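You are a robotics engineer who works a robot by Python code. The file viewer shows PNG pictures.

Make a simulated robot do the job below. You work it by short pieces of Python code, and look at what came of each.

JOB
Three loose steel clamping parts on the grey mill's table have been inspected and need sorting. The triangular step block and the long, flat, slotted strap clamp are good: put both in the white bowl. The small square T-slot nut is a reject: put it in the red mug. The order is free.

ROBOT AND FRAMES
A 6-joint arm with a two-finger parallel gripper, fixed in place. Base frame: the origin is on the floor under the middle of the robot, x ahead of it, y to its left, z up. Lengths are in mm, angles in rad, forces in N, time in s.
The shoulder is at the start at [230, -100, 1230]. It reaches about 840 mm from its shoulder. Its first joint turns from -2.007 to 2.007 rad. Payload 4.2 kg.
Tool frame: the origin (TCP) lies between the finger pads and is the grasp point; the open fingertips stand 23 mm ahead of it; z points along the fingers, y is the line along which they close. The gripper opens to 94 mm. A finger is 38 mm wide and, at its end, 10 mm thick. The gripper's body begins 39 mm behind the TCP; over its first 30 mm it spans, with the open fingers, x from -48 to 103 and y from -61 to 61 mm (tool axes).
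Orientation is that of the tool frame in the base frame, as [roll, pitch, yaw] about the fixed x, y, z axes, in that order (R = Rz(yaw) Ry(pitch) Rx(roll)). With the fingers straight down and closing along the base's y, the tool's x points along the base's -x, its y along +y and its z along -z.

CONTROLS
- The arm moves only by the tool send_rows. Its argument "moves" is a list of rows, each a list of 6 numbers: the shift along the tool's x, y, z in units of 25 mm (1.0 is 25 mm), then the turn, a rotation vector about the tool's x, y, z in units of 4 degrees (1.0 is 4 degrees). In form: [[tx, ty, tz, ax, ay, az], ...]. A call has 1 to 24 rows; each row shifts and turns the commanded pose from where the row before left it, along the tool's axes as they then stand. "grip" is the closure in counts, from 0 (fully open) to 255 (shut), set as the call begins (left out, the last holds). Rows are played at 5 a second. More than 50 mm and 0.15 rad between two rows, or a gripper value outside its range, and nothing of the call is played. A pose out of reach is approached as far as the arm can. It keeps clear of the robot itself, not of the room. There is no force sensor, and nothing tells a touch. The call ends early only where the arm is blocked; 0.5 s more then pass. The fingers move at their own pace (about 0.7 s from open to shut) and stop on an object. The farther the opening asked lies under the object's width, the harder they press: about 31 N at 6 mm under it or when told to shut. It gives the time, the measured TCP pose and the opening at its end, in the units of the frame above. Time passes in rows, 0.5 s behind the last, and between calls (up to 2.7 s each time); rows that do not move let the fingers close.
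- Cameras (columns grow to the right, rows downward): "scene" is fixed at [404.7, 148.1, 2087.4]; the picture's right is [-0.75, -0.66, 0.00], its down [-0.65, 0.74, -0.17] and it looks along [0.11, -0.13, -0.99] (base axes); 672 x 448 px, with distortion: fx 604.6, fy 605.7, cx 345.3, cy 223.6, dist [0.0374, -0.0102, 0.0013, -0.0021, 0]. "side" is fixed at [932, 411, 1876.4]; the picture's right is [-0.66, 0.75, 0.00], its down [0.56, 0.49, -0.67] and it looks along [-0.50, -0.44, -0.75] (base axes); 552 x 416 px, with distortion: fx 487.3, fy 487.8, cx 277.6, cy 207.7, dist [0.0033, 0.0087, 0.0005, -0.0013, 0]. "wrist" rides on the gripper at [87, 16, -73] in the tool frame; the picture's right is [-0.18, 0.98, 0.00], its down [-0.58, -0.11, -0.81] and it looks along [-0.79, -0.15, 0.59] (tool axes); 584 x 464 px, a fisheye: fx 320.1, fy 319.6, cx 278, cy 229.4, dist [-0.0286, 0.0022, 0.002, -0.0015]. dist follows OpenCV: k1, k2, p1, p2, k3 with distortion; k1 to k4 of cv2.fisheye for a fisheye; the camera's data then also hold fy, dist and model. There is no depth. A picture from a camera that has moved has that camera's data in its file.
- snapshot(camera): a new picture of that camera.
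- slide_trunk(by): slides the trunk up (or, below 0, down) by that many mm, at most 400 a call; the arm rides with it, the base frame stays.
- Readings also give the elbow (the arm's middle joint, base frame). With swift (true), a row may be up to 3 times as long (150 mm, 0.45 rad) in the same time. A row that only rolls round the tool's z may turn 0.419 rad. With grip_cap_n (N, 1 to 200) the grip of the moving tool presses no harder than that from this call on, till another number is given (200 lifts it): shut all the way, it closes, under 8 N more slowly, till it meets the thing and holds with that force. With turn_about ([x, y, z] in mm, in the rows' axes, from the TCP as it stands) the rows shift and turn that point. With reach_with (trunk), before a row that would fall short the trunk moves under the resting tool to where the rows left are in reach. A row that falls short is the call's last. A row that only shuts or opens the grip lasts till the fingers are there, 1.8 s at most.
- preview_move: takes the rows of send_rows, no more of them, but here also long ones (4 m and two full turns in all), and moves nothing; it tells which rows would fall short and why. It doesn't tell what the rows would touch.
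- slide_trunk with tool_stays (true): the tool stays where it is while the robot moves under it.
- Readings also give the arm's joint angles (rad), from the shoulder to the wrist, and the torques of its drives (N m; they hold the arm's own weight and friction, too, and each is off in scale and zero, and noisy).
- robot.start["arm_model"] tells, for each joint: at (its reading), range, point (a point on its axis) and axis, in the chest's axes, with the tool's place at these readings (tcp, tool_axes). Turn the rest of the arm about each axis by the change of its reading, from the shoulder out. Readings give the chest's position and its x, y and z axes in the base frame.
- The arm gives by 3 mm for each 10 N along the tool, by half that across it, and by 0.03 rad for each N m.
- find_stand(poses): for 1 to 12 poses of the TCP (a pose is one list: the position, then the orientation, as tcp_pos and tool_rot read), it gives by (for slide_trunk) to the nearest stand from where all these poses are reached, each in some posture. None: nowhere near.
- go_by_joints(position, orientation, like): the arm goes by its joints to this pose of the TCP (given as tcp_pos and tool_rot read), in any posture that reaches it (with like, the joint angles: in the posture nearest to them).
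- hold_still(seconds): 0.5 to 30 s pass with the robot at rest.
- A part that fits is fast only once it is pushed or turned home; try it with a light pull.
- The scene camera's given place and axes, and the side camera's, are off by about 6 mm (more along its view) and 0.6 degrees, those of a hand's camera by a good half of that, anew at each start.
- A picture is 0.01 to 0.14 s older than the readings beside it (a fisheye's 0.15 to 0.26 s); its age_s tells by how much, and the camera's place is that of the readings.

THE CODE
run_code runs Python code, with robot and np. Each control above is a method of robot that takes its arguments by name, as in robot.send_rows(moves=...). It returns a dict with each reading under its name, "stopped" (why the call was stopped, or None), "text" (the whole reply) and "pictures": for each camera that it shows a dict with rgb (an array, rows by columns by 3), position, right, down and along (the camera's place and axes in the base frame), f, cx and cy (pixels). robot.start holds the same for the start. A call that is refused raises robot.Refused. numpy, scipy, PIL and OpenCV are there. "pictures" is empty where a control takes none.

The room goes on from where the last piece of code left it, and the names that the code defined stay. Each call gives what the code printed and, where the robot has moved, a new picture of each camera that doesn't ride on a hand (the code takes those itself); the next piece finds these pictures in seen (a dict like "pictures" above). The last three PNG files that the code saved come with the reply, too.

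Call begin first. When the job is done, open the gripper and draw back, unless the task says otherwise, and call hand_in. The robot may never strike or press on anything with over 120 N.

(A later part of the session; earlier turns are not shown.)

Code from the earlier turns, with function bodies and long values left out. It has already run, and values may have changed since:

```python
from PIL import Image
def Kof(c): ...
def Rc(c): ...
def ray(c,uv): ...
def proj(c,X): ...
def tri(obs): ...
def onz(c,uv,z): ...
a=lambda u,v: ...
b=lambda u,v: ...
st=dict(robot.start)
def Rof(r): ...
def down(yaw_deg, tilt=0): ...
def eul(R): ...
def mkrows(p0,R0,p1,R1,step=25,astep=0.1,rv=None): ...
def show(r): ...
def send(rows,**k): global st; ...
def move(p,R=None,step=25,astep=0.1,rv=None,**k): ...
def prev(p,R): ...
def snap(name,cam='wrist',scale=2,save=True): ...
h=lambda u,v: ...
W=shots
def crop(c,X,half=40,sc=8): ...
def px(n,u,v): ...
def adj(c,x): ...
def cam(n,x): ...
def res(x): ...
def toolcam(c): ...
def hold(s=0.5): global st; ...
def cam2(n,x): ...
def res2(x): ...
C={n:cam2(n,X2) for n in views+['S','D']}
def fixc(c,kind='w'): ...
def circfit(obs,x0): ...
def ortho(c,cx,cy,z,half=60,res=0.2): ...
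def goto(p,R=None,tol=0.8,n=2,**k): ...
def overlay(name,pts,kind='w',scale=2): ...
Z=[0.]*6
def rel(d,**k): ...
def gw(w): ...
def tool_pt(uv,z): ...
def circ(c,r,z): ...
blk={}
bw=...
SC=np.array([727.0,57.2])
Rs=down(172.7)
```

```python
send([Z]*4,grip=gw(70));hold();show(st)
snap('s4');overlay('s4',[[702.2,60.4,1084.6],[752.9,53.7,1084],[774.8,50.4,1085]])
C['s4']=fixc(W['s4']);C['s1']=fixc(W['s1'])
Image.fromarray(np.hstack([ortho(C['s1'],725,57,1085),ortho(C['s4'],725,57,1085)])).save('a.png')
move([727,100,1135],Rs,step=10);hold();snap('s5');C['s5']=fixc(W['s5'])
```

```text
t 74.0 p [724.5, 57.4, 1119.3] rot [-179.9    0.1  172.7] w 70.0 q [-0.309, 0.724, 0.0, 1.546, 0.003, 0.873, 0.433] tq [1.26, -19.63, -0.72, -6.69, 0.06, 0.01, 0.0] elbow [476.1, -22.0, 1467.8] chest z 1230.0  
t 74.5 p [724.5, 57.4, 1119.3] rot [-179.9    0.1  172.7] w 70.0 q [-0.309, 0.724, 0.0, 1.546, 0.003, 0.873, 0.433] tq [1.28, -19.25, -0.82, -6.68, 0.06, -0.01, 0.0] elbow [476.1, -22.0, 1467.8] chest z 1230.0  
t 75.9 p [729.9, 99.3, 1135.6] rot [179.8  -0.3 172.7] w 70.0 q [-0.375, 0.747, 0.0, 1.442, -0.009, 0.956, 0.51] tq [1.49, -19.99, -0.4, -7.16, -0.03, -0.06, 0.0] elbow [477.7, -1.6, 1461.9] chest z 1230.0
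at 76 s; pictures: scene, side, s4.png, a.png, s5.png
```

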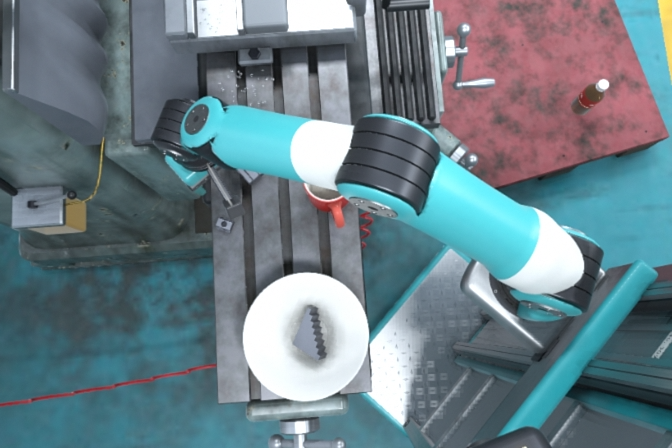

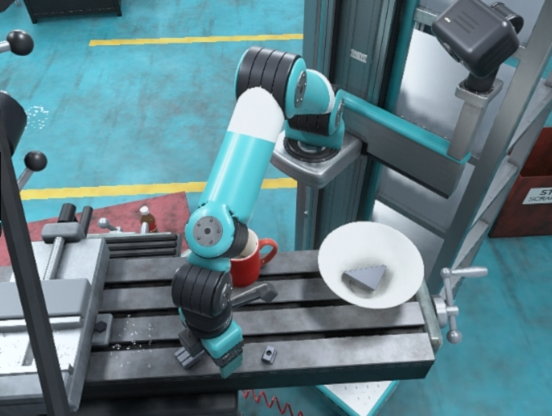

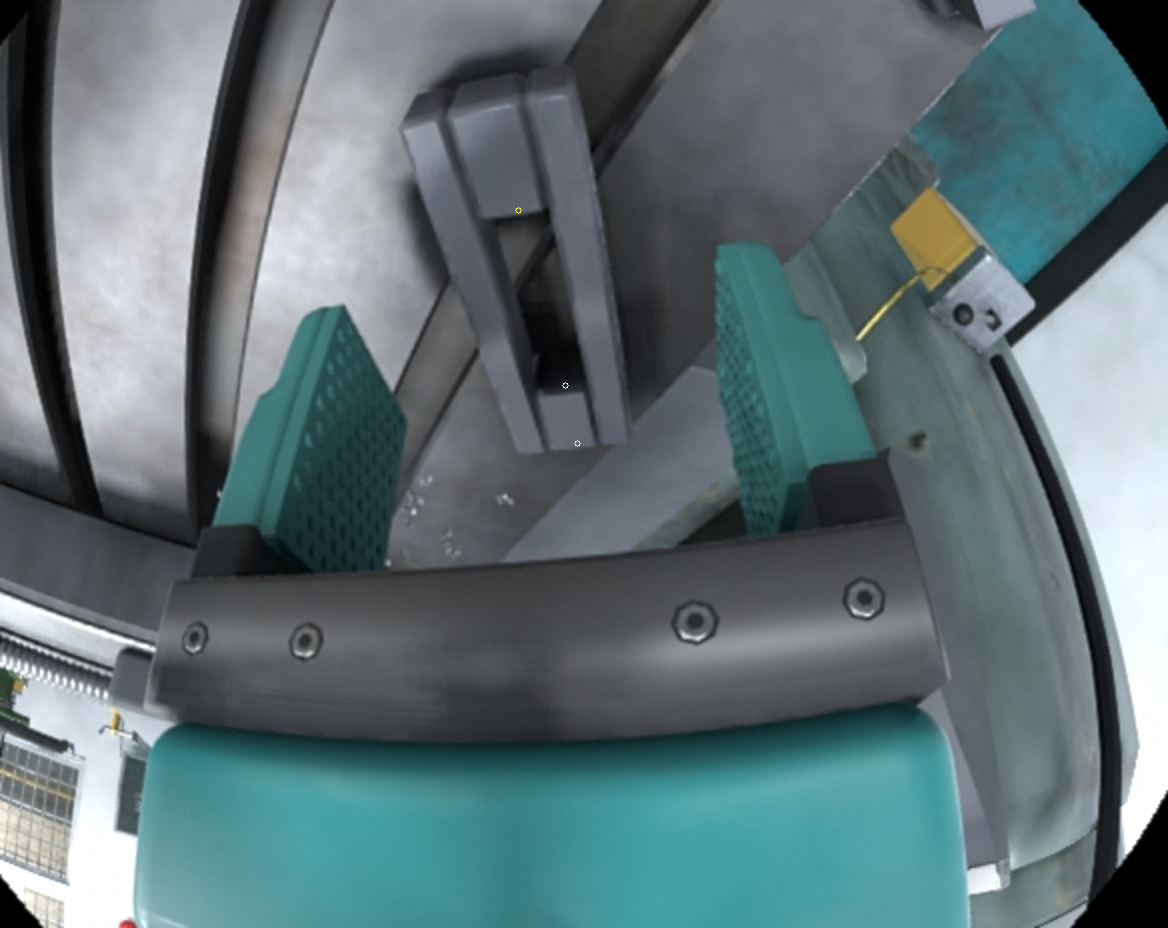

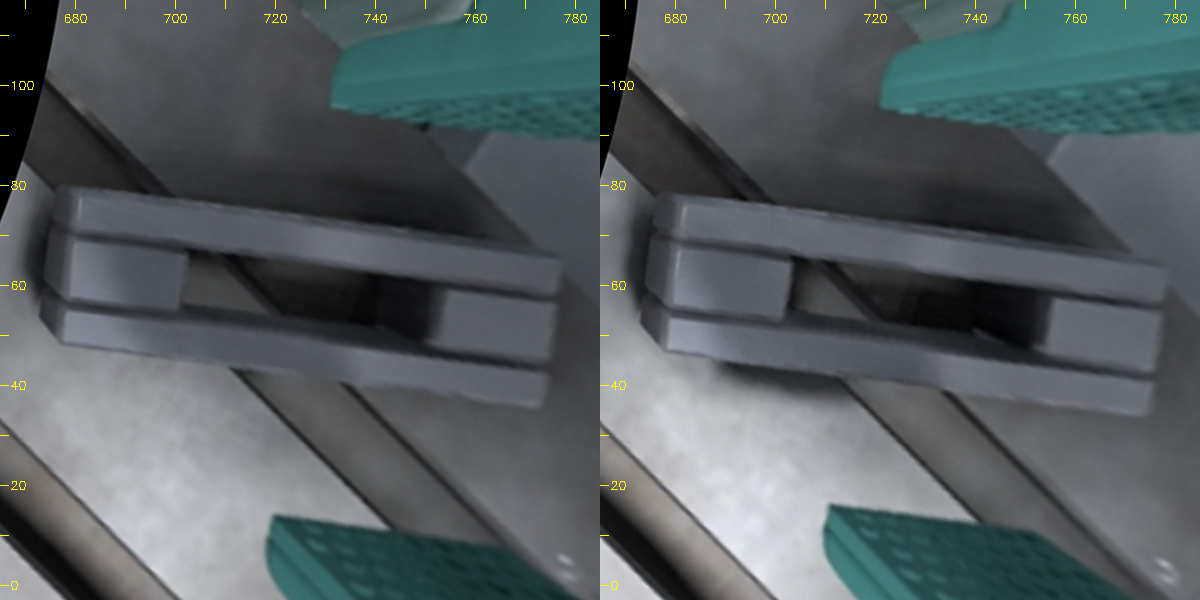

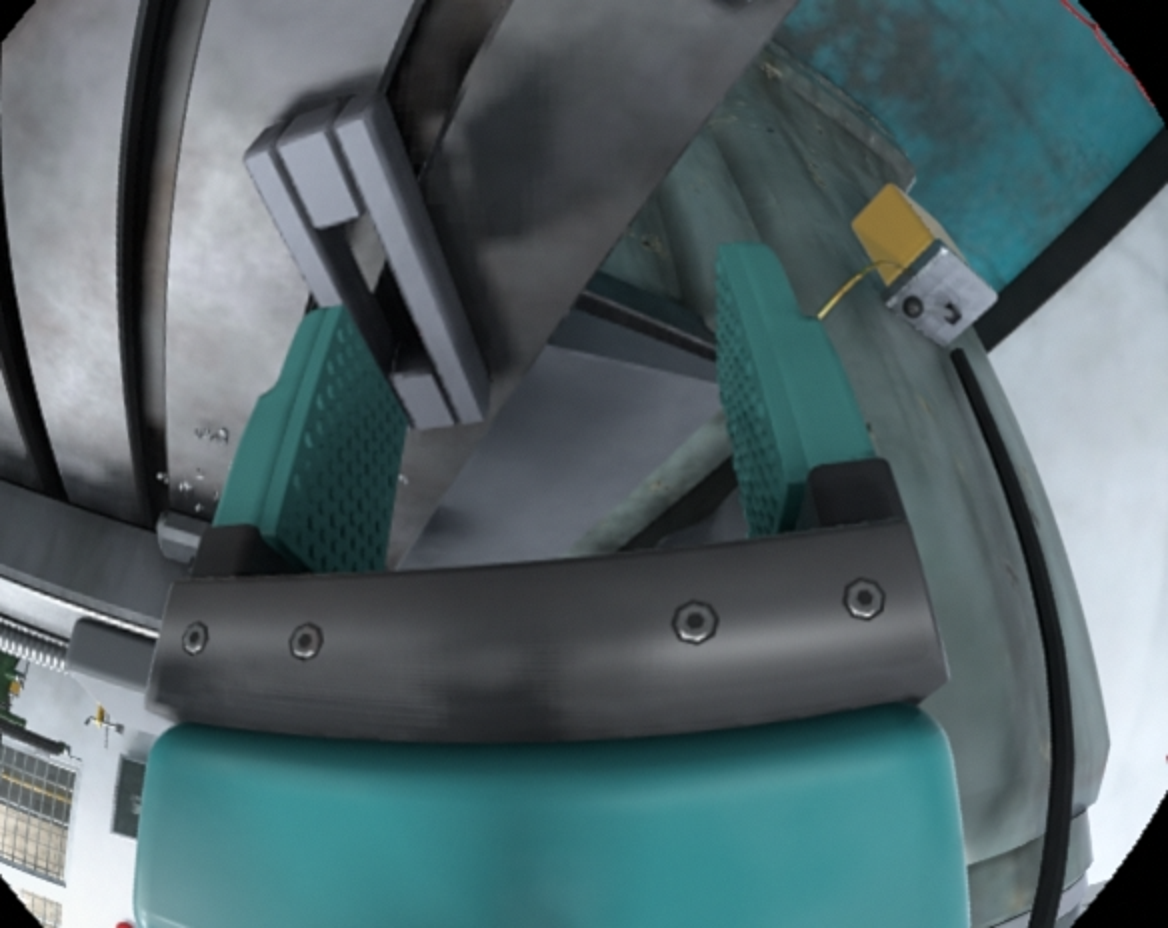

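```python
SC=np.array([727.6,56.3]);Rs=down(172.5)
move([*SC,1130],Rs,step=10);hold()
move([*SC,1104],Rs,step=7);hold();show(st)
rel(np.r_[SC,1096]-st['tcp_pos'],step=4,grip=gw(45));hold();show(st)
rel(np.r_[SC,1093.3]-st['tcp_pos']);hold();show(st)
send([Z]*5,grip=255);hold(1);show(st);zs=st['tcp_pos'][2]
snap('s6')
rel([0,0,6],step=2);hold(1.5);show(st)
snap('s7')
```

```text
t 77.9 p [727.3, 55.1, 1129.8] rot [-179.9    0.1  172.7] w 70.0 q [-0.304, 0.709, 0.0, 1.534, 0.003, 0.897, 0.428] tq [1.14, -18.85, -0.85, -7.28, 0.19, 0.1, -0.03] elbow [476.7, -28.0, 1470.7] chest z 1230.0  
t 79.4 p [726.7, 56.6, 1106.1] rot [-179.9    0.1  172.7] w 70.0 q [-0.307, 0.75, 0.0, 1.55, 0.003, 0.841, 0.431] tq [0.91, -20.12, -0.64, -6.53, 0.05, -0.04, -0.01] elbow [482.8, -20.6, 1459.5] chest z 1230.0  
t 79.9 p [726.6, 56.6, 1106.6] rot [-179.9    0.1  172.7] w 70.0 q [-0.307, 0.749, 0.0, 1.55, 0.003, 0.843, 0.431] tq [1.27, -19.98, -0.52, -6.87, 0.1, 0.01, -0.05] elbow [484.4, -19.4, 1456.0] chest z 1230.0  
t 80.8 p [728.2, 56.9, 1093.4] rot [-179.9    0.1  172.7] w 44.9 q [-0.307, 0.771, 0.0, 1.55, 0.003, 0.82, 0.433] tq [0.99, -19.85, -0.8, -6.66, 0.1, -0.03, 0.0] elbow [486.0, -17.7, 1453.5] chest z 1230.0  
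t 81.3 p [728.1, 56.9, 1093.7] rot [-179.9    0.1  172.7] w 44.9 q [-0.307, 0.771, 0.0, 1.55, 0.003, 0.82, 0.433] tq [1.3, -19.94, -0.71, -6.52, 0.04, -0.01, -0.03] elbow [486.0, -17.7, 1453.5] chest z 1230.0  
t 81.7 p [726.9, 55.6, 1094.2] rot [-179.9    0.1  172.7] w 44.9 q [-0.305, 0.77, 0.0, 1.552, 0.003, 0.819, 0.429] tq [1.18, -20.08, -0.63, -6.29, 0.02, -0.09, -0.05] elbow [486.0, -16.1, 1455.3] chest z 1230.0  
t 82.2 p [726.9, 55.7, 1094.3] rot [-179.9    0.1  172.7] w 44.9 q [-0.305, 0.77, 0.0, 1.552, 0.003, 0.819, 0.429] tq [1.19, -19.41, -0.52, -6.39, 0.1, -0.02, 0.0] elbow [486.0, -16.1, 1455.3] chest z 1230.0  
t 83.6 p [727.0, 55.6, 1094.3] rot [-180.     0.1  172.6] w 31.6 q [-0.305, 0.77, 0.0, 1.552, 0.002, 0.819, 0.431] tq [1.23, -19.92, -0.72, -6.4, 0.13, -0.09, -0.06] elbow [486.0, -16.1, 1455.3] chest z 1230.0  
t 84.6 p [727.0, 55.6, 1094.3] rot [-180.     0.1  172.6] w 31.6 q [-0.305, 0.77, 0.0, 1.552, 0.002, 0.819, 0.431] tq [1.31, -19.41, -0.55, -6.77, 0.02, 0.1, -0.03] elbow [486.0, -16.1, 1455.3] chest z 1230.0  
t 85.6 p [727.5, 57.2, 1098.6] rot [-179.9    0.   172.7] w 31.6 q [-0.305, 0.761, 0.0, 1.552, 0.002, 0.829, 0.429] tq [1.32, -21.33, -0.61, -7.61, 0.08, 0.07, -0.04] elbow [485.6, -22.7, 1457.1] chest z 1230.0  
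t 87.1 p [727.8, 56.0, 1099.8] rot [-179.9    0.1  172.7] w 31.6 q [-0.305, 0.759, 0.0, 1.55, 0.002, 0.831, 0.429] tq [0.97, -21.17, -0.74, -7.34, 0.08, -0.01, -0.02] elbow [487.9, -22.4, 1457.2] chest z 1230.0
at 87 s; pictures: scene, side, s6.png, s7.png
```

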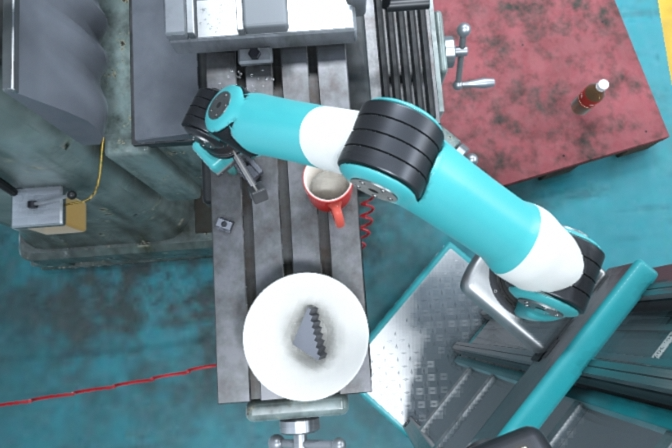

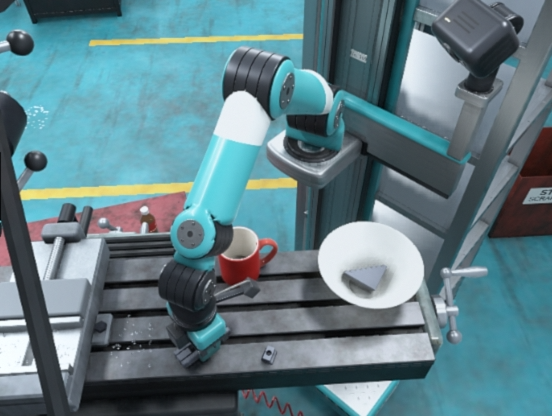

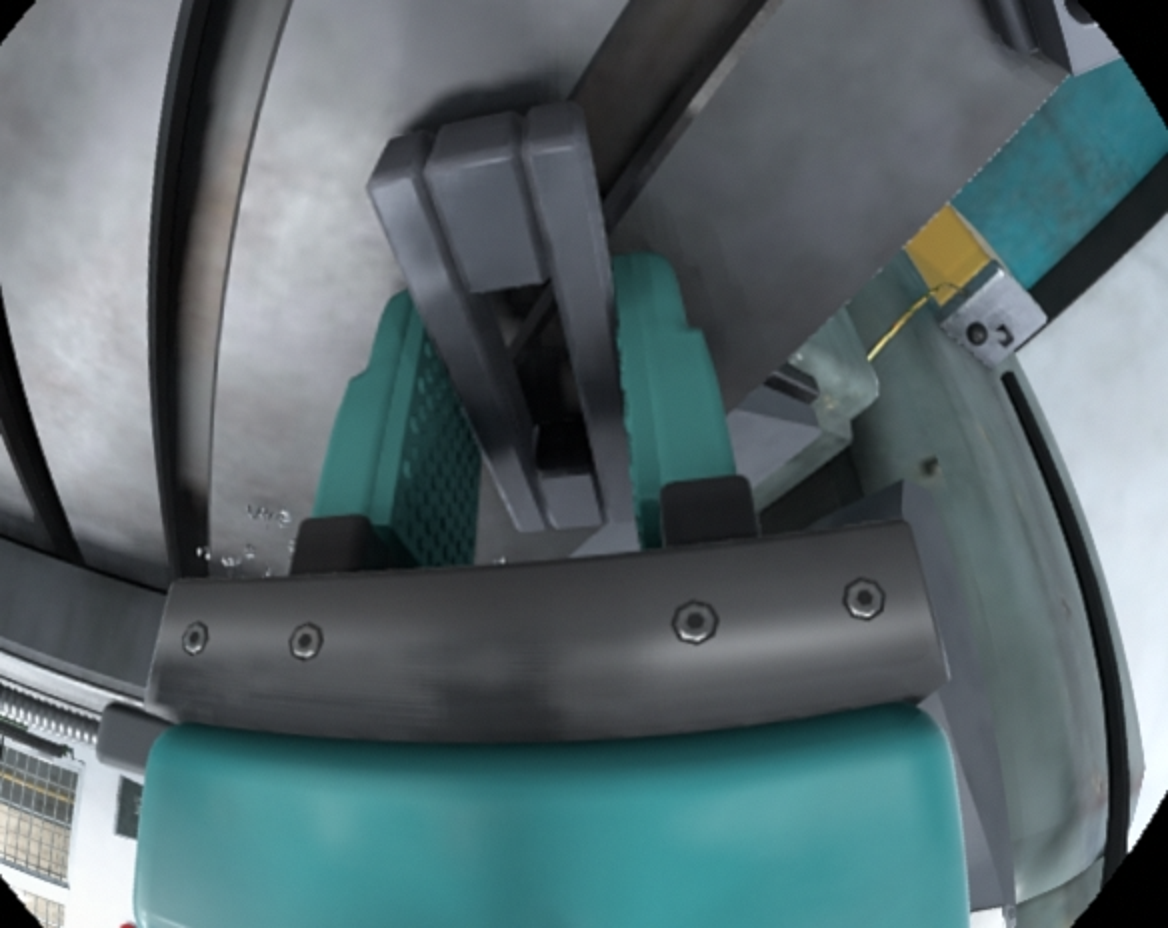

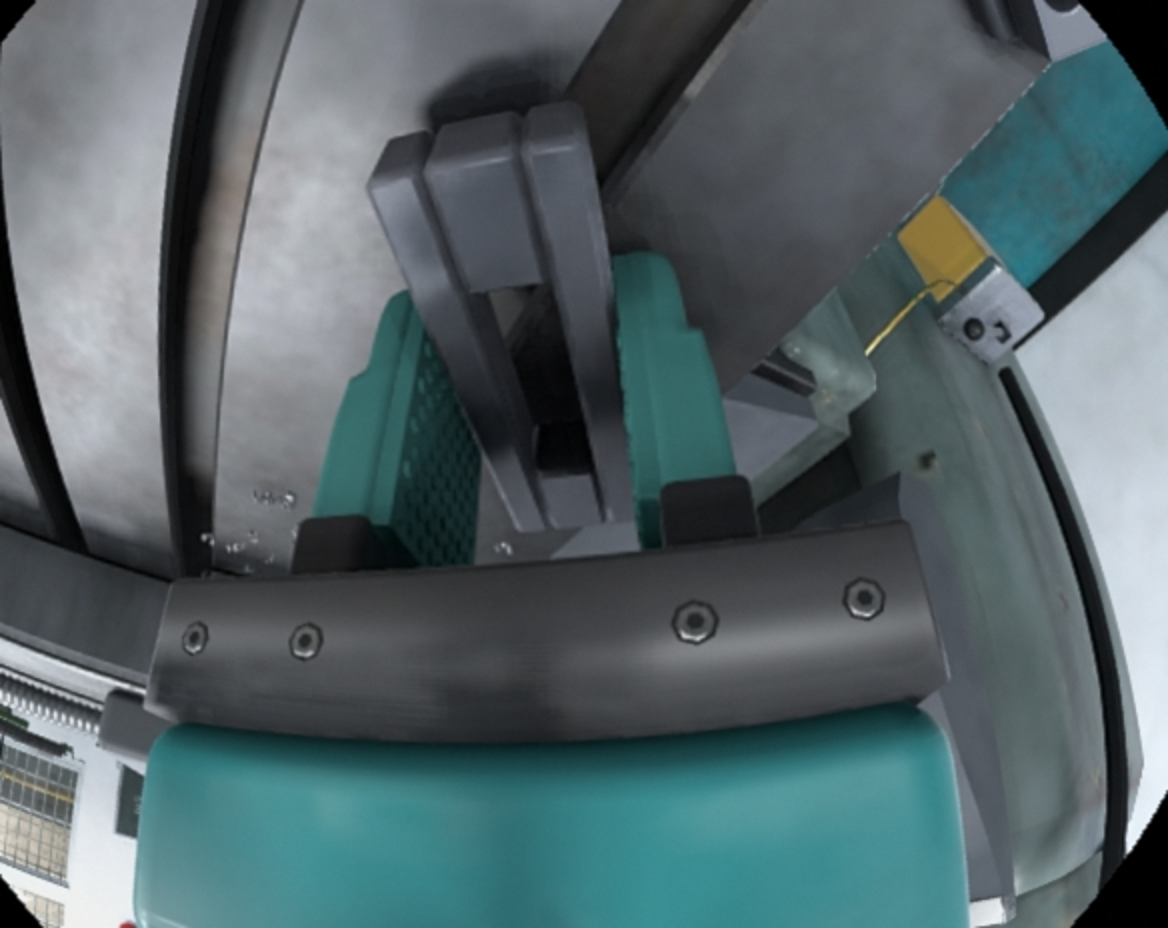

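```python
rel([0,0,20],step=3);hold(2.5);show(st)
snap('s8')
if 30<st['gripper_width']<32.2:
    move([625,105,1122],down(160),step=10,astep=0.05);hold();show(st)
    snap('s9')
```

```text
t 88.9 p [727.5, 56.5, 1119.9] rot [-179.9    0.1  172.7] w 31.6 q [-0.305, 0.728, 0.0, 1.538, 0.002, 0.876, 0.429] tq [1.47, -21.26, -0.77, -7.23, 0.04, 0.03, -0.02] elbow [479.2, -22.2, 1465.9] chest z 1230.0  
t 91.4 p [727.5, 56.5, 1119.8] rot [-179.9    0.1  172.7] w 31.6 q [-0.305, 0.728, 0.0, 1.538, 0.002, 0.876, 0.429] tq [1.22, -21.0, -0.78, -7.64, 0.08, 0.01, 0.0] elbow [479.2, -22.2, 1465.9] chest z 1230.0  
t 94.2 p [624.0, 106.7, 1121.7] rot [179.9   0.  159.9] w 31.6 q [-0.482, 0.55, 0.0, 1.876, 0.0, 0.716, 0.833] tq [1.62, -17.37, -0.65, -7.09, -0.04, 0.07, 0.0] elbow [418.4, -1.5, 1507.5] chest z 1230.0  
t 94.7 p [624.2, 106.5, 1121.8] rot [179.9   0.  159.9] w 31.6 q [-0.482, 0.55, 0.0, 1.874, 0.0, 0.717, 0.833] tq [1.19, -17.27, -0.53, -6.9, 0.08, 0.04, 0.01] elbow [419.8, -1.5, 1509.4] chest z 1230.0
at 95 s; pictures: scene, side, s8.png, s9.png
```

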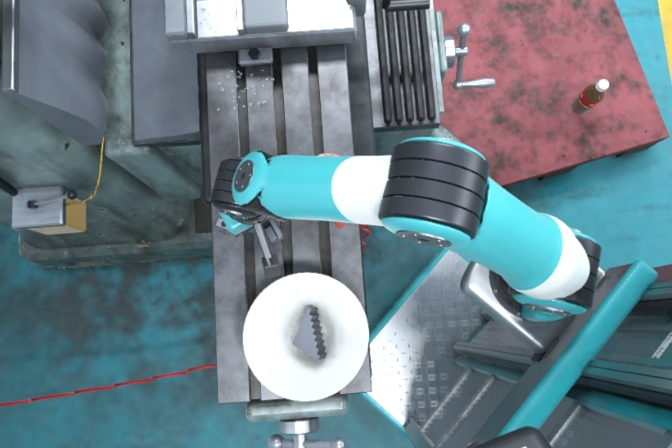

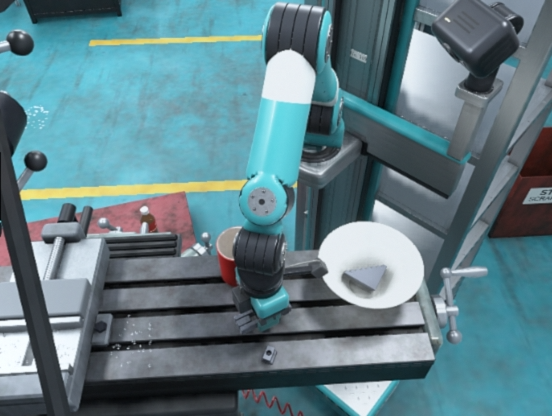

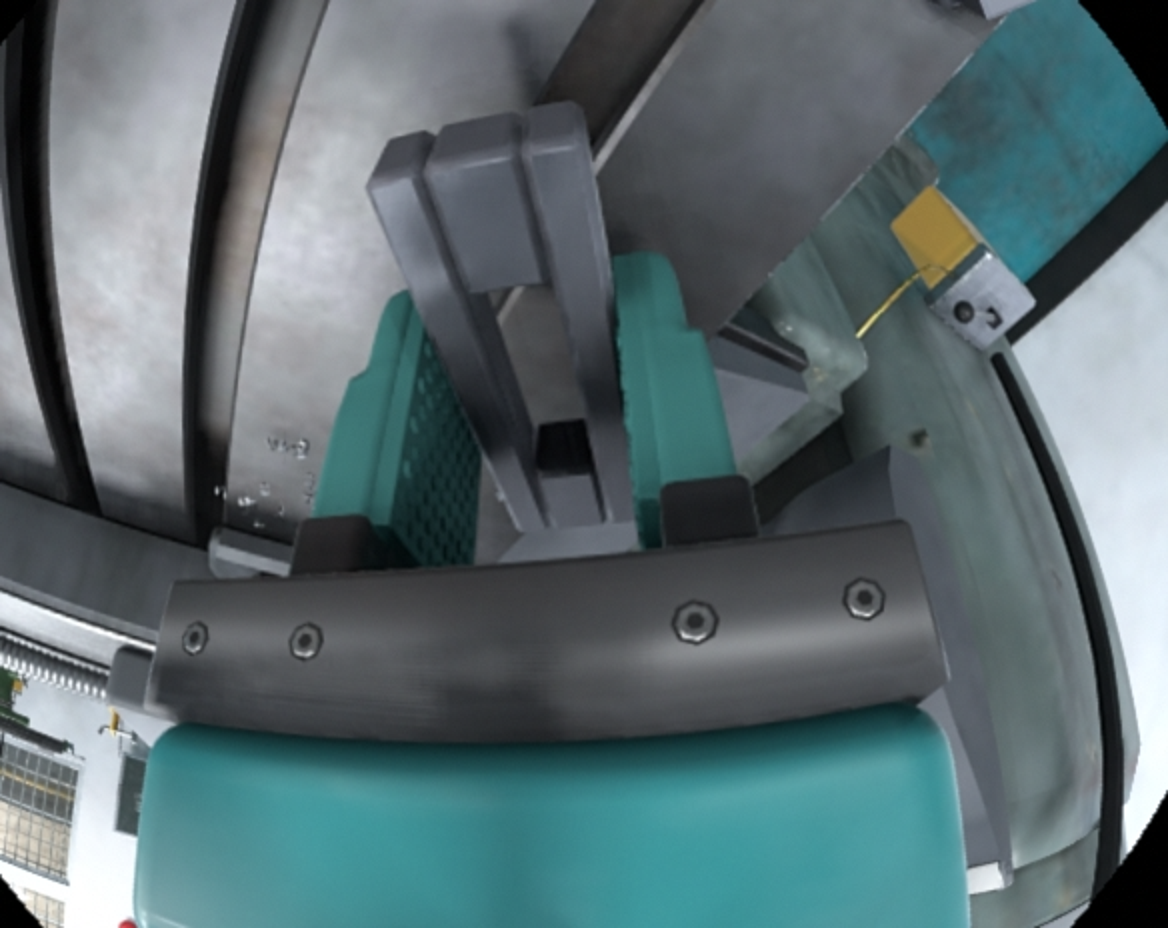

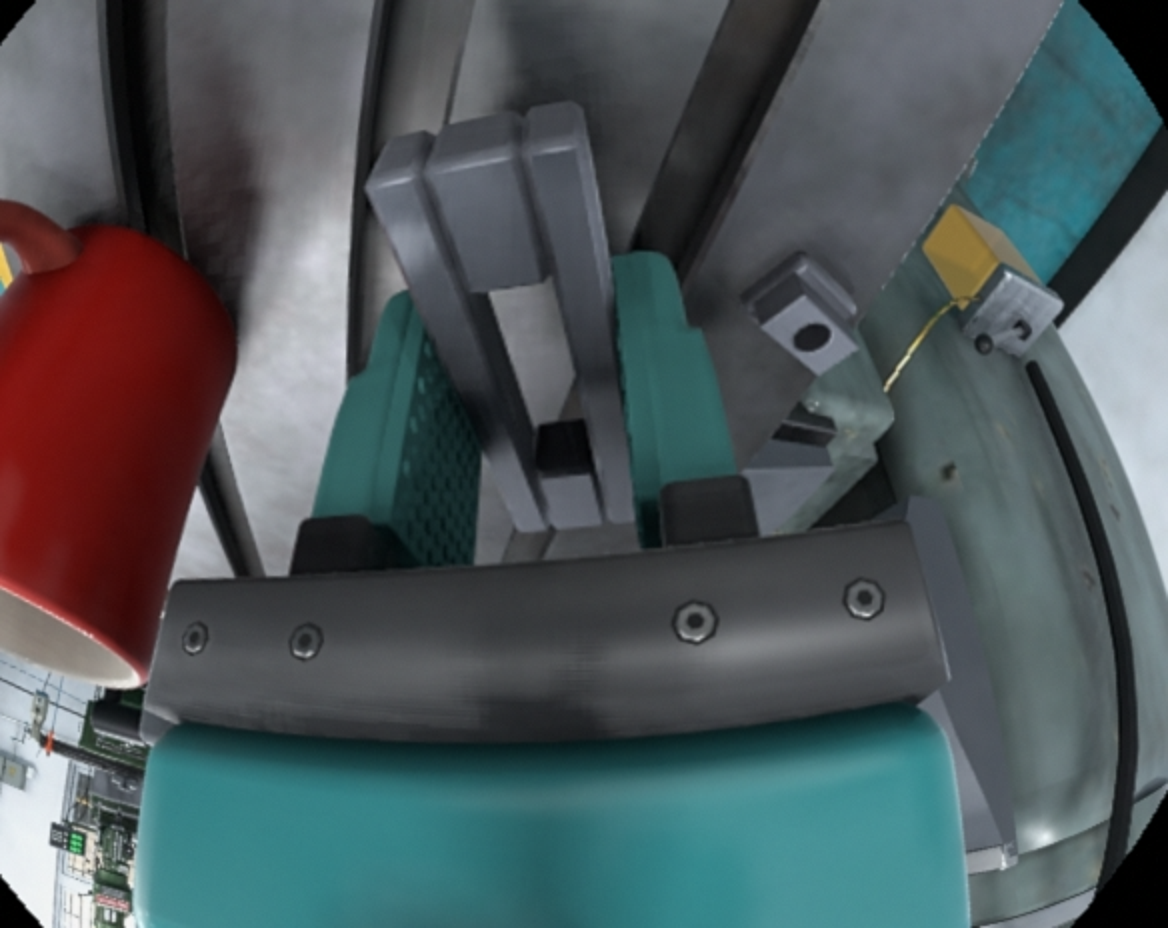

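```python
for uv in [(366,190),(586,141),(518,531),(633,521)]: print(tool_pt(uv,10))
move([622,108,1200],down(155),step=10,astep=0.05)
BC2=np.array([437.9,201.5]);nn=np.array([0.602,0.799]);Rp=down(143)
T=BC2+20*nn
move([*T,1200],Rp,step=12,astep=0.05);hold();show(st)
snap('p1');overlay('p1',np.r_[circ(BC2,95.8,1152.8),np.array(list(blk.values()))])
```

```text
[ 47.  -16.5  10. ]
[47.6 15.8 10. ]
[-51.7 -16.8  10. ]
[-52.5  12.4  10. ]
t 96.8 p [624.9, 107.3, 1201.5] rot [-179.9   -0.1  155. ] w 31.6 q [-0.485, 0.419, 0.0, 1.794, -0.002, 0.93, 0.92] tq [1.39, -16.61, -0.93, -7.81, 0.05, 0.08, -0.04] elbow [383.2, -17.5, 1535.5] chest z 1230.0  
t 100.7 p [447.0, 217.2, 1200.4] rot [179.9   0.  143.1] w 31.6 q [-0.97, 0.271, 0.0, 2.032, 0.0, 0.838, 1.614] tq [1.53, -13.64, -0.56, -7.53, 0.01, 0.04, 0.01] elbow [302.8, 5.1, 1557.5] chest z 1230.0  
t 101.2 p [447.3, 217.1, 1200.4] rot [179.9   0.  143.1] w 31.6 q [-0.969, 0.271, 0.0, 2.032, -0.002, 0.838, 1.614] tq [1.01, -13.12, -0.85, -7.51, 0.08, -0.05, -0.05] elbow [302.8, 5.1, 1557.5] chest z 1230.0
at 101 s; pictures: scene, side, p1.png
```

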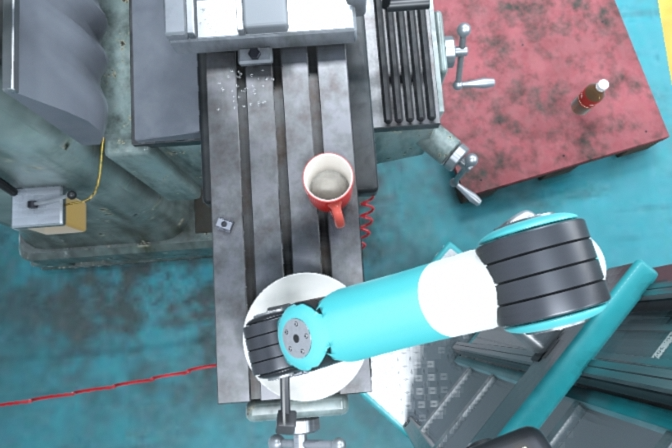

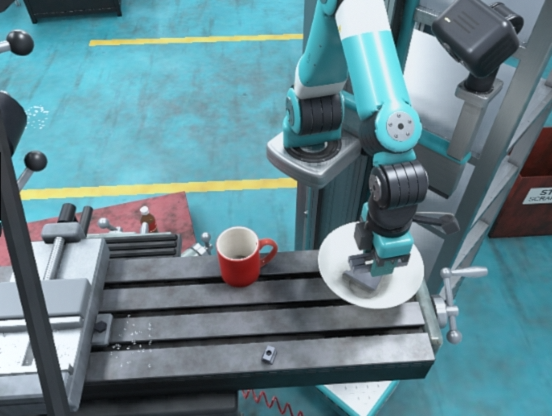

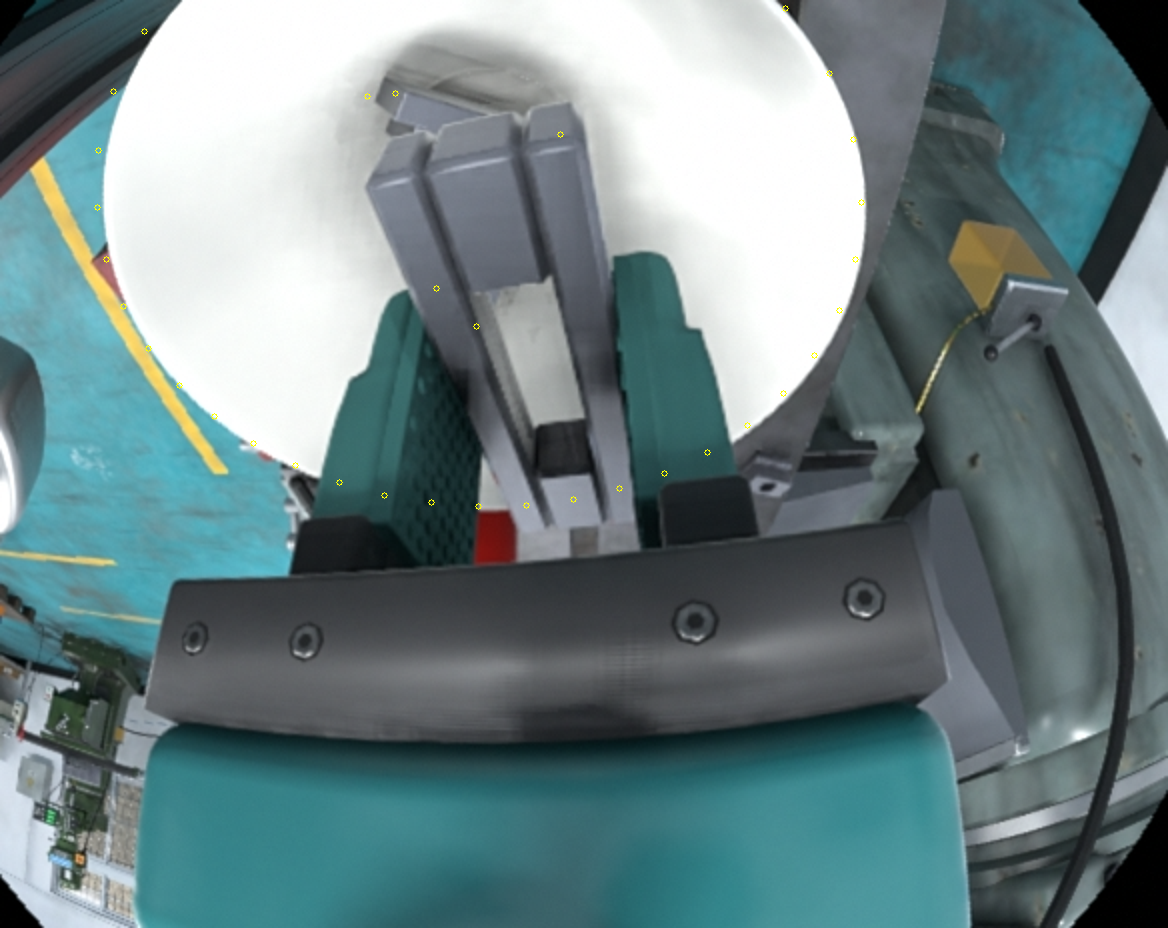

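```python
T=BC2+21.5*nn+1.5*np.array([-0.8,0.6])
move([*T,1160],Rp,step=8);hold()
rel(np.r_[T,1148]-st['tcp_pos'],step=4);hold();show(st);print(T)
def tq(n=4):
    return np.mean([hold()['joint torques'] for i in range(n)],0)
t0=tq()
for i in range(7):
    e=T-np.array(st['tcp_pos'][:2])
    rel([*(np.clip(e,-1,1)*0.5),-1.6]);d=tq(3)-t0
    print('  d',np.round(d,2).tolist(),st['tcp_pos'])
    if d[3]>0.9 or abs(d[4])>0.25 or abs(d[5])>0.25 or st['tcp_pos'][2]<1138.5: break
snap('p2');overlay('p2',np.r_[circ(BC2,95.8,1152.8),np.array(list(blk.values()))])
```

```text
t 102.7 p [449.9, 221.3, 1159.2] rot [179.9   0.  142.6] w 31.6 q [-0.969, 0.358, 0.0, 2.063, -0.002, 0.719, 1.621] tq [1.58, -14.11, -0.63, -7.02, 0.07, 0.01, -0.04] elbow [319.4, 28.7, 1546.3] chest z 1230.0  
t 104.2 p [450.8, 220.1, 1148.0] rot [179.9   0.  142.6] w 31.6 q [-0.965, 0.377, 0.0, 2.077, -0.002, 0.686, 1.62] tq [1.0, -14.51, -0.71, -6.42, 0.09, -0.09, -0.02] elbow [321.4, 31.1, 1539.7] chest z 1230.0  
t 104.7 p [450.7, 220.0, 1148.2] rot [179.9   0.  142.6] w 31.6 q [-0.965, 0.377, 0.0, 2.077, -0.002, 0.686, 1.62] tq [1.12, -14.6, -0.51, -6.71, 0.04, 0.01, 0.01] elbow [321.4, 31.1, 1539.7] chest z 1230.0  
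[449.6 219.6]
t 107.2 p [451.4, 217.9, 1147.6] rot [180.    0.  142.6] w 31.6 q [-0.967, 0.377, 0.0, 2.082, -0.002, 0.681, 1.62] tq [0.96, -14.05, -0.79, -6.7, 0.05, -0.06, 0.01] elbow [321.4, 31.1, 1539.7] chest z 1230.0  
  d [-0.05, -0.06, 0.02, -0.16, -0.0, 0.0, 0.0] [451.4, 217.9, 1147.6]
t 109.2 p [449.0, 218.5, 1145.8] rot [180.    0.  142.6] w 31.6 q [-0.965, 0.382, 0.0, 2.084, -0.002, 0.675, 1.62] tq [1.04, -14.38, -0.59, -6.39, 0.06, -0.11, -0.03] elbow [322.8, 35.5, 1543.5] chest z 1230.0  
  d [-0.03, -0.02, -0.08, -0.06, 0.0, 0.01, -0.01] [449.0, 218.6, 1145.9]
t 111.3 p [449.7, 218.9, 1142.9] rot [179.9   0.  142.6] w 31.6 q [-0.965, 0.386, 0.0, 2.084, -0.002, 0.672, 1.62] tq [1.06, -13.94, -0.7, -6.56, 0.06, -0.07, -0.01] elbow [322.2, 37.2, 1540.3] chest z 1230.0  
  d [-0.01, -0.12, -0.12, -0.12, 0.01, 0.03, -0.0] [449.7, 218.9, 1142.9]
t 113.4 p [449.4, 219.4, 1141.9] rot [179.9   0.  142.6] w 31.6 q [-0.965, 0.389, 0.0, 2.086, -0.002, 0.667, 1.62] tq [1.07, -14.36, -0.6, -6.35, 0.06, -0.09, 0.0] elbow [323.5, 39.5, 1539.3] chest z 1230.0  
  d [-0.1, -0.13, -0.09, 0.07, -0.0, 0.01, -0.01] [449.4, 219.3, 1141.9]
t 115.6 p [449.8, 220.3, 1142.0] rot [180.   -0.3 142.6] w 31.6 q [-0.963, 0.393, 0.0, 2.082, -0.005, 0.665, 1.618] tq [1.2, -13.72, -0.75, -6.44, -0.06, -0.51, 0.05] elbow [324.5, 35.4, 1539.6] chest z 1230.1  
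  d [-0.5, 0.66, 0.0, 0.25, -0.18, -0.18, 0.02] [449.9, 220.1, 1141.7]
t 117.6 p [450.1, 218.7, 1140.4] rot [179.8  -0.3 142.7] w 31.6 q [-0.962, 0.393, 0.0, 2.086, -0.007, 0.66, 1.618] tq [-0.84, -11.74, -0.51, -5.72, -0.38, -0.47, 0.09] elbow [325.5, 35.9, 1537.7] chest z 1230.1  
  d [-1.34, 1.91, 0.11, 0.68, -0.47, -0.29, 0.05] [450.0, 218.8, 1140.3]
at 119 s; pictures: scene, side, p2.png
```

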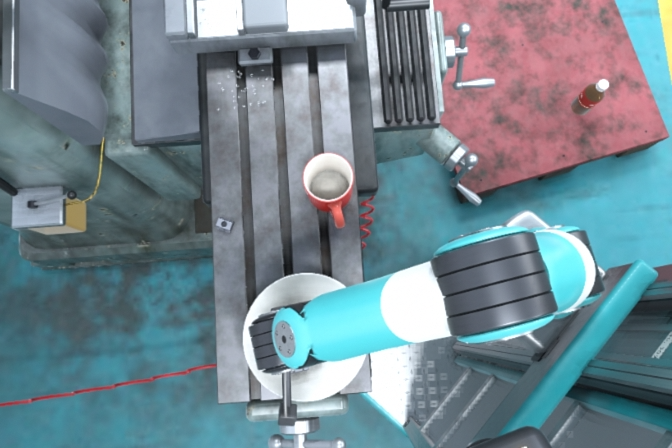

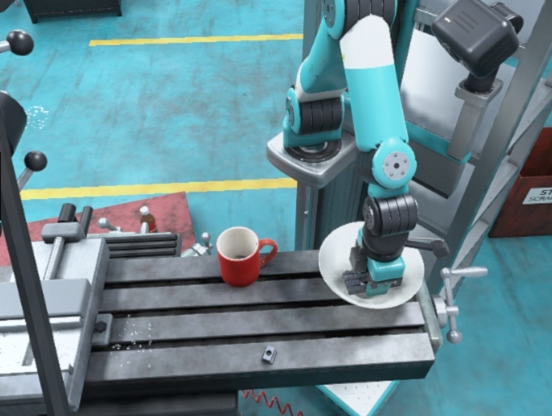

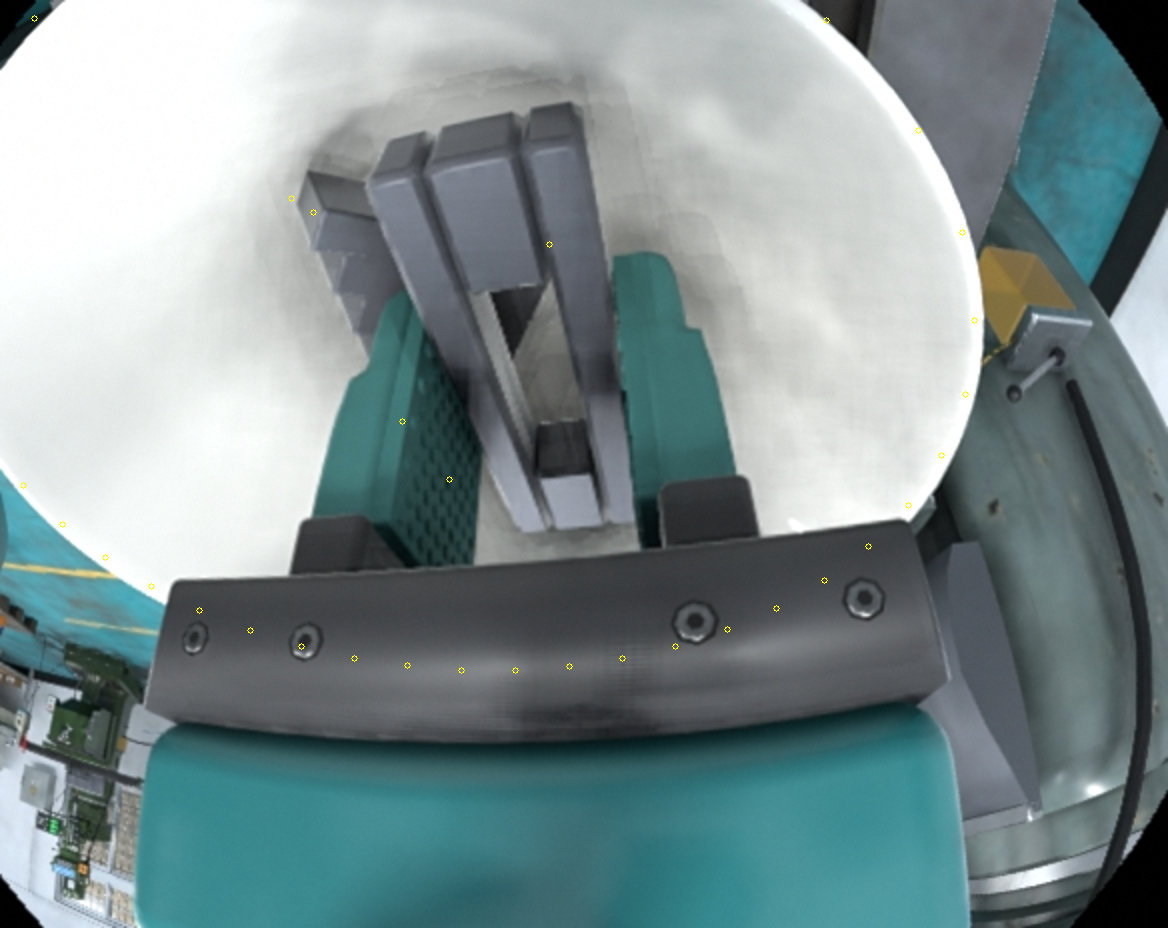

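```python
rel([2.0,-1.5,0]);d=tq(3)-t0;print('  d',np.round(d,2).tolist(),st['tcp_pos'])
if d[3]<0.6 and abs(d[4])<0.3:
    rel([0,0,-1.2]);d=tq(3)-t0;print('  d',np.round(d,2).tolist(),st['tcp_pos'])
send([Z]*4,grip=gw(36))
send([Z]*3,grip=gw(40))
snap('p3')
```

```text
t 119.7 p [451.8, 218.1, 1138.9] rot [-179.9   -0.4  142.7] w 31.6 q [-0.96, 0.394, 0.0, 2.086, -0.007, 0.661, 1.614] tq [1.68, -13.88, -0.54, -7.19, 0.72, -0.42, 0.04] elbow [326.7, 41.2, 1536.5] chest z 1230.0  
  d [0.74, 1.04, 0.0, -0.15, 0.58, -0.45, -0.0] [451.9, 218.1, 1138.9]
t 122.4 p [452.7, 218.4, 1138.8] rot [-180.    -0.2  142.6] w 36.0 q [-0.958, 0.398, 0.0, 2.082, -0.003, 0.661, 1.614] tq [1.32, -13.55, -0.77, -6.21, 0.14, -0.37, -0.08] elbow [327.2, 37.5, 1537.7] chest z 1230.0  
t 123.4 p [453.4, 218.5, 1139.1] rot [-180.    -0.1  142.6] w 39.7 q [-0.958, 0.398, 0.0, 2.082, -0.003, 0.661, 1.613] tq [1.2, -12.89, -0.6, -4.51, 0.1, 0.44, -0.01] elbow [327.2, 37.5, 1537.7] chest z 1230.0
at 123 s; pictures: scene, side, p3.png
```

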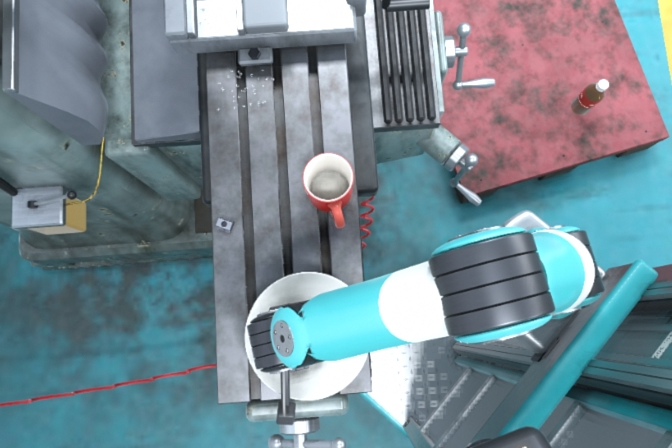

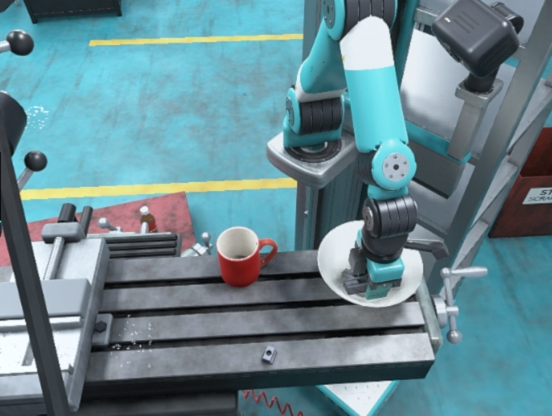

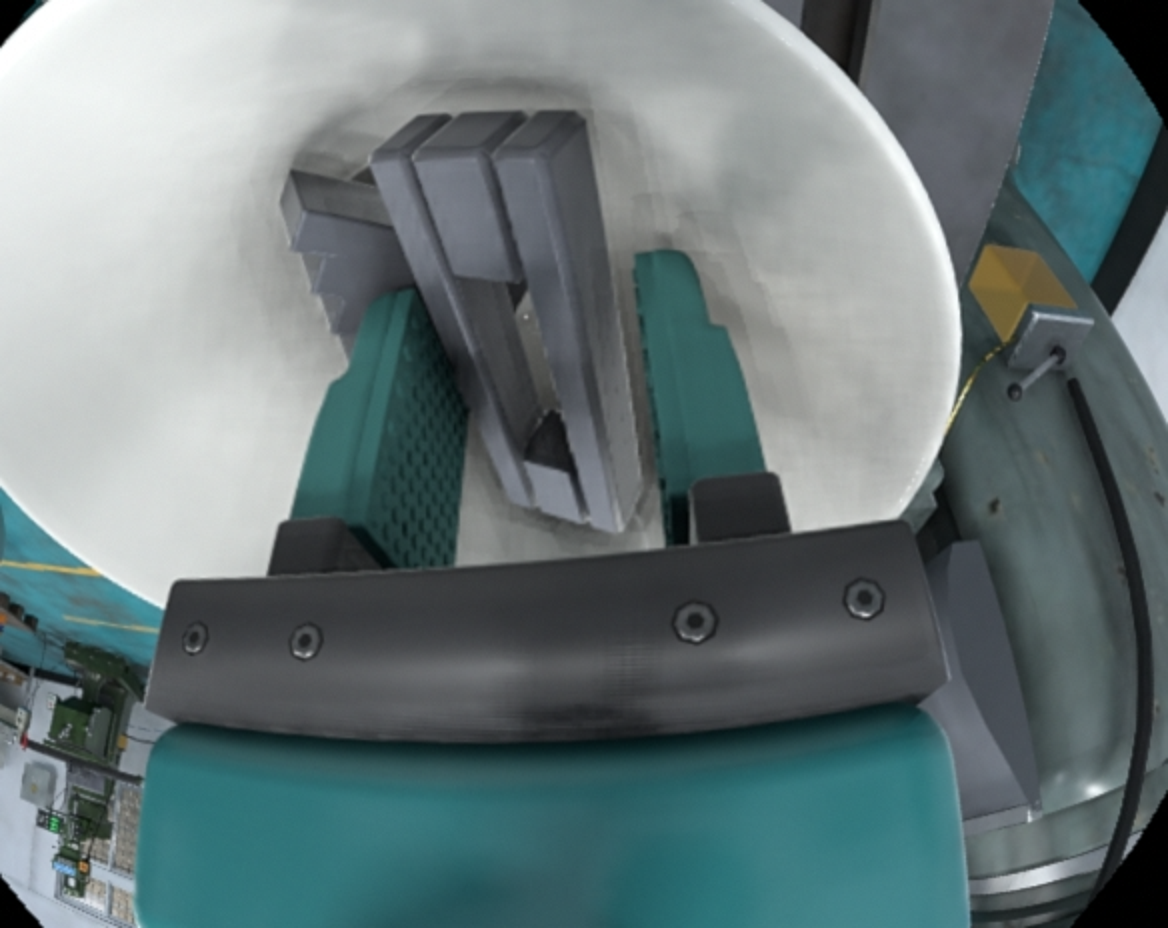

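```python
rel([0,0,6],step=2)
rel([0,0,18],step=4);hold();snap('p4')
move([450,215,1225],Rp,step=12);hold();snap('p5')
```

```text
t 124.3 p [451.4, 216.9, 1144.0] rot [-180.    -0.2  142.6] w 39.8 q [-0.958, 0.384, 0.0, 2.082, -0.003, 0.675, 1.614] tq [1.22, -13.35, -0.5, -5.82, 0.05, -0.04, 0.0] elbow [327.1, 32.3, 1541.5] chest z 1230.0  
t 125.8 p [451.6, 217.6, 1162.5] rot [-179.9   -0.2  142.6] w 39.8 q [-0.958, 0.347, 0.0, 2.065, -0.003, 0.731, 1.613] tq [1.02, -13.35, -0.74, -6.48, 0.08, 0.06, -0.02] elbow [320.0, 26.3, 1544.0] chest z 1230.0  
t 127.8 p [451.4, 215.1, 1224.2] rot [-180.     0.3  143.2] w 39.8 q [-0.962, 0.234, 0.0, 1.995, 0.009, 0.913, 1.599] tq [1.18, -11.73, -0.7, -6.65, 0.06, 0.01, 0.02] elbow [297.9, -4.0, 1560.8] chest z 1230.0
at 128 s; pictures: scene, side, p4.png, p5.png
```

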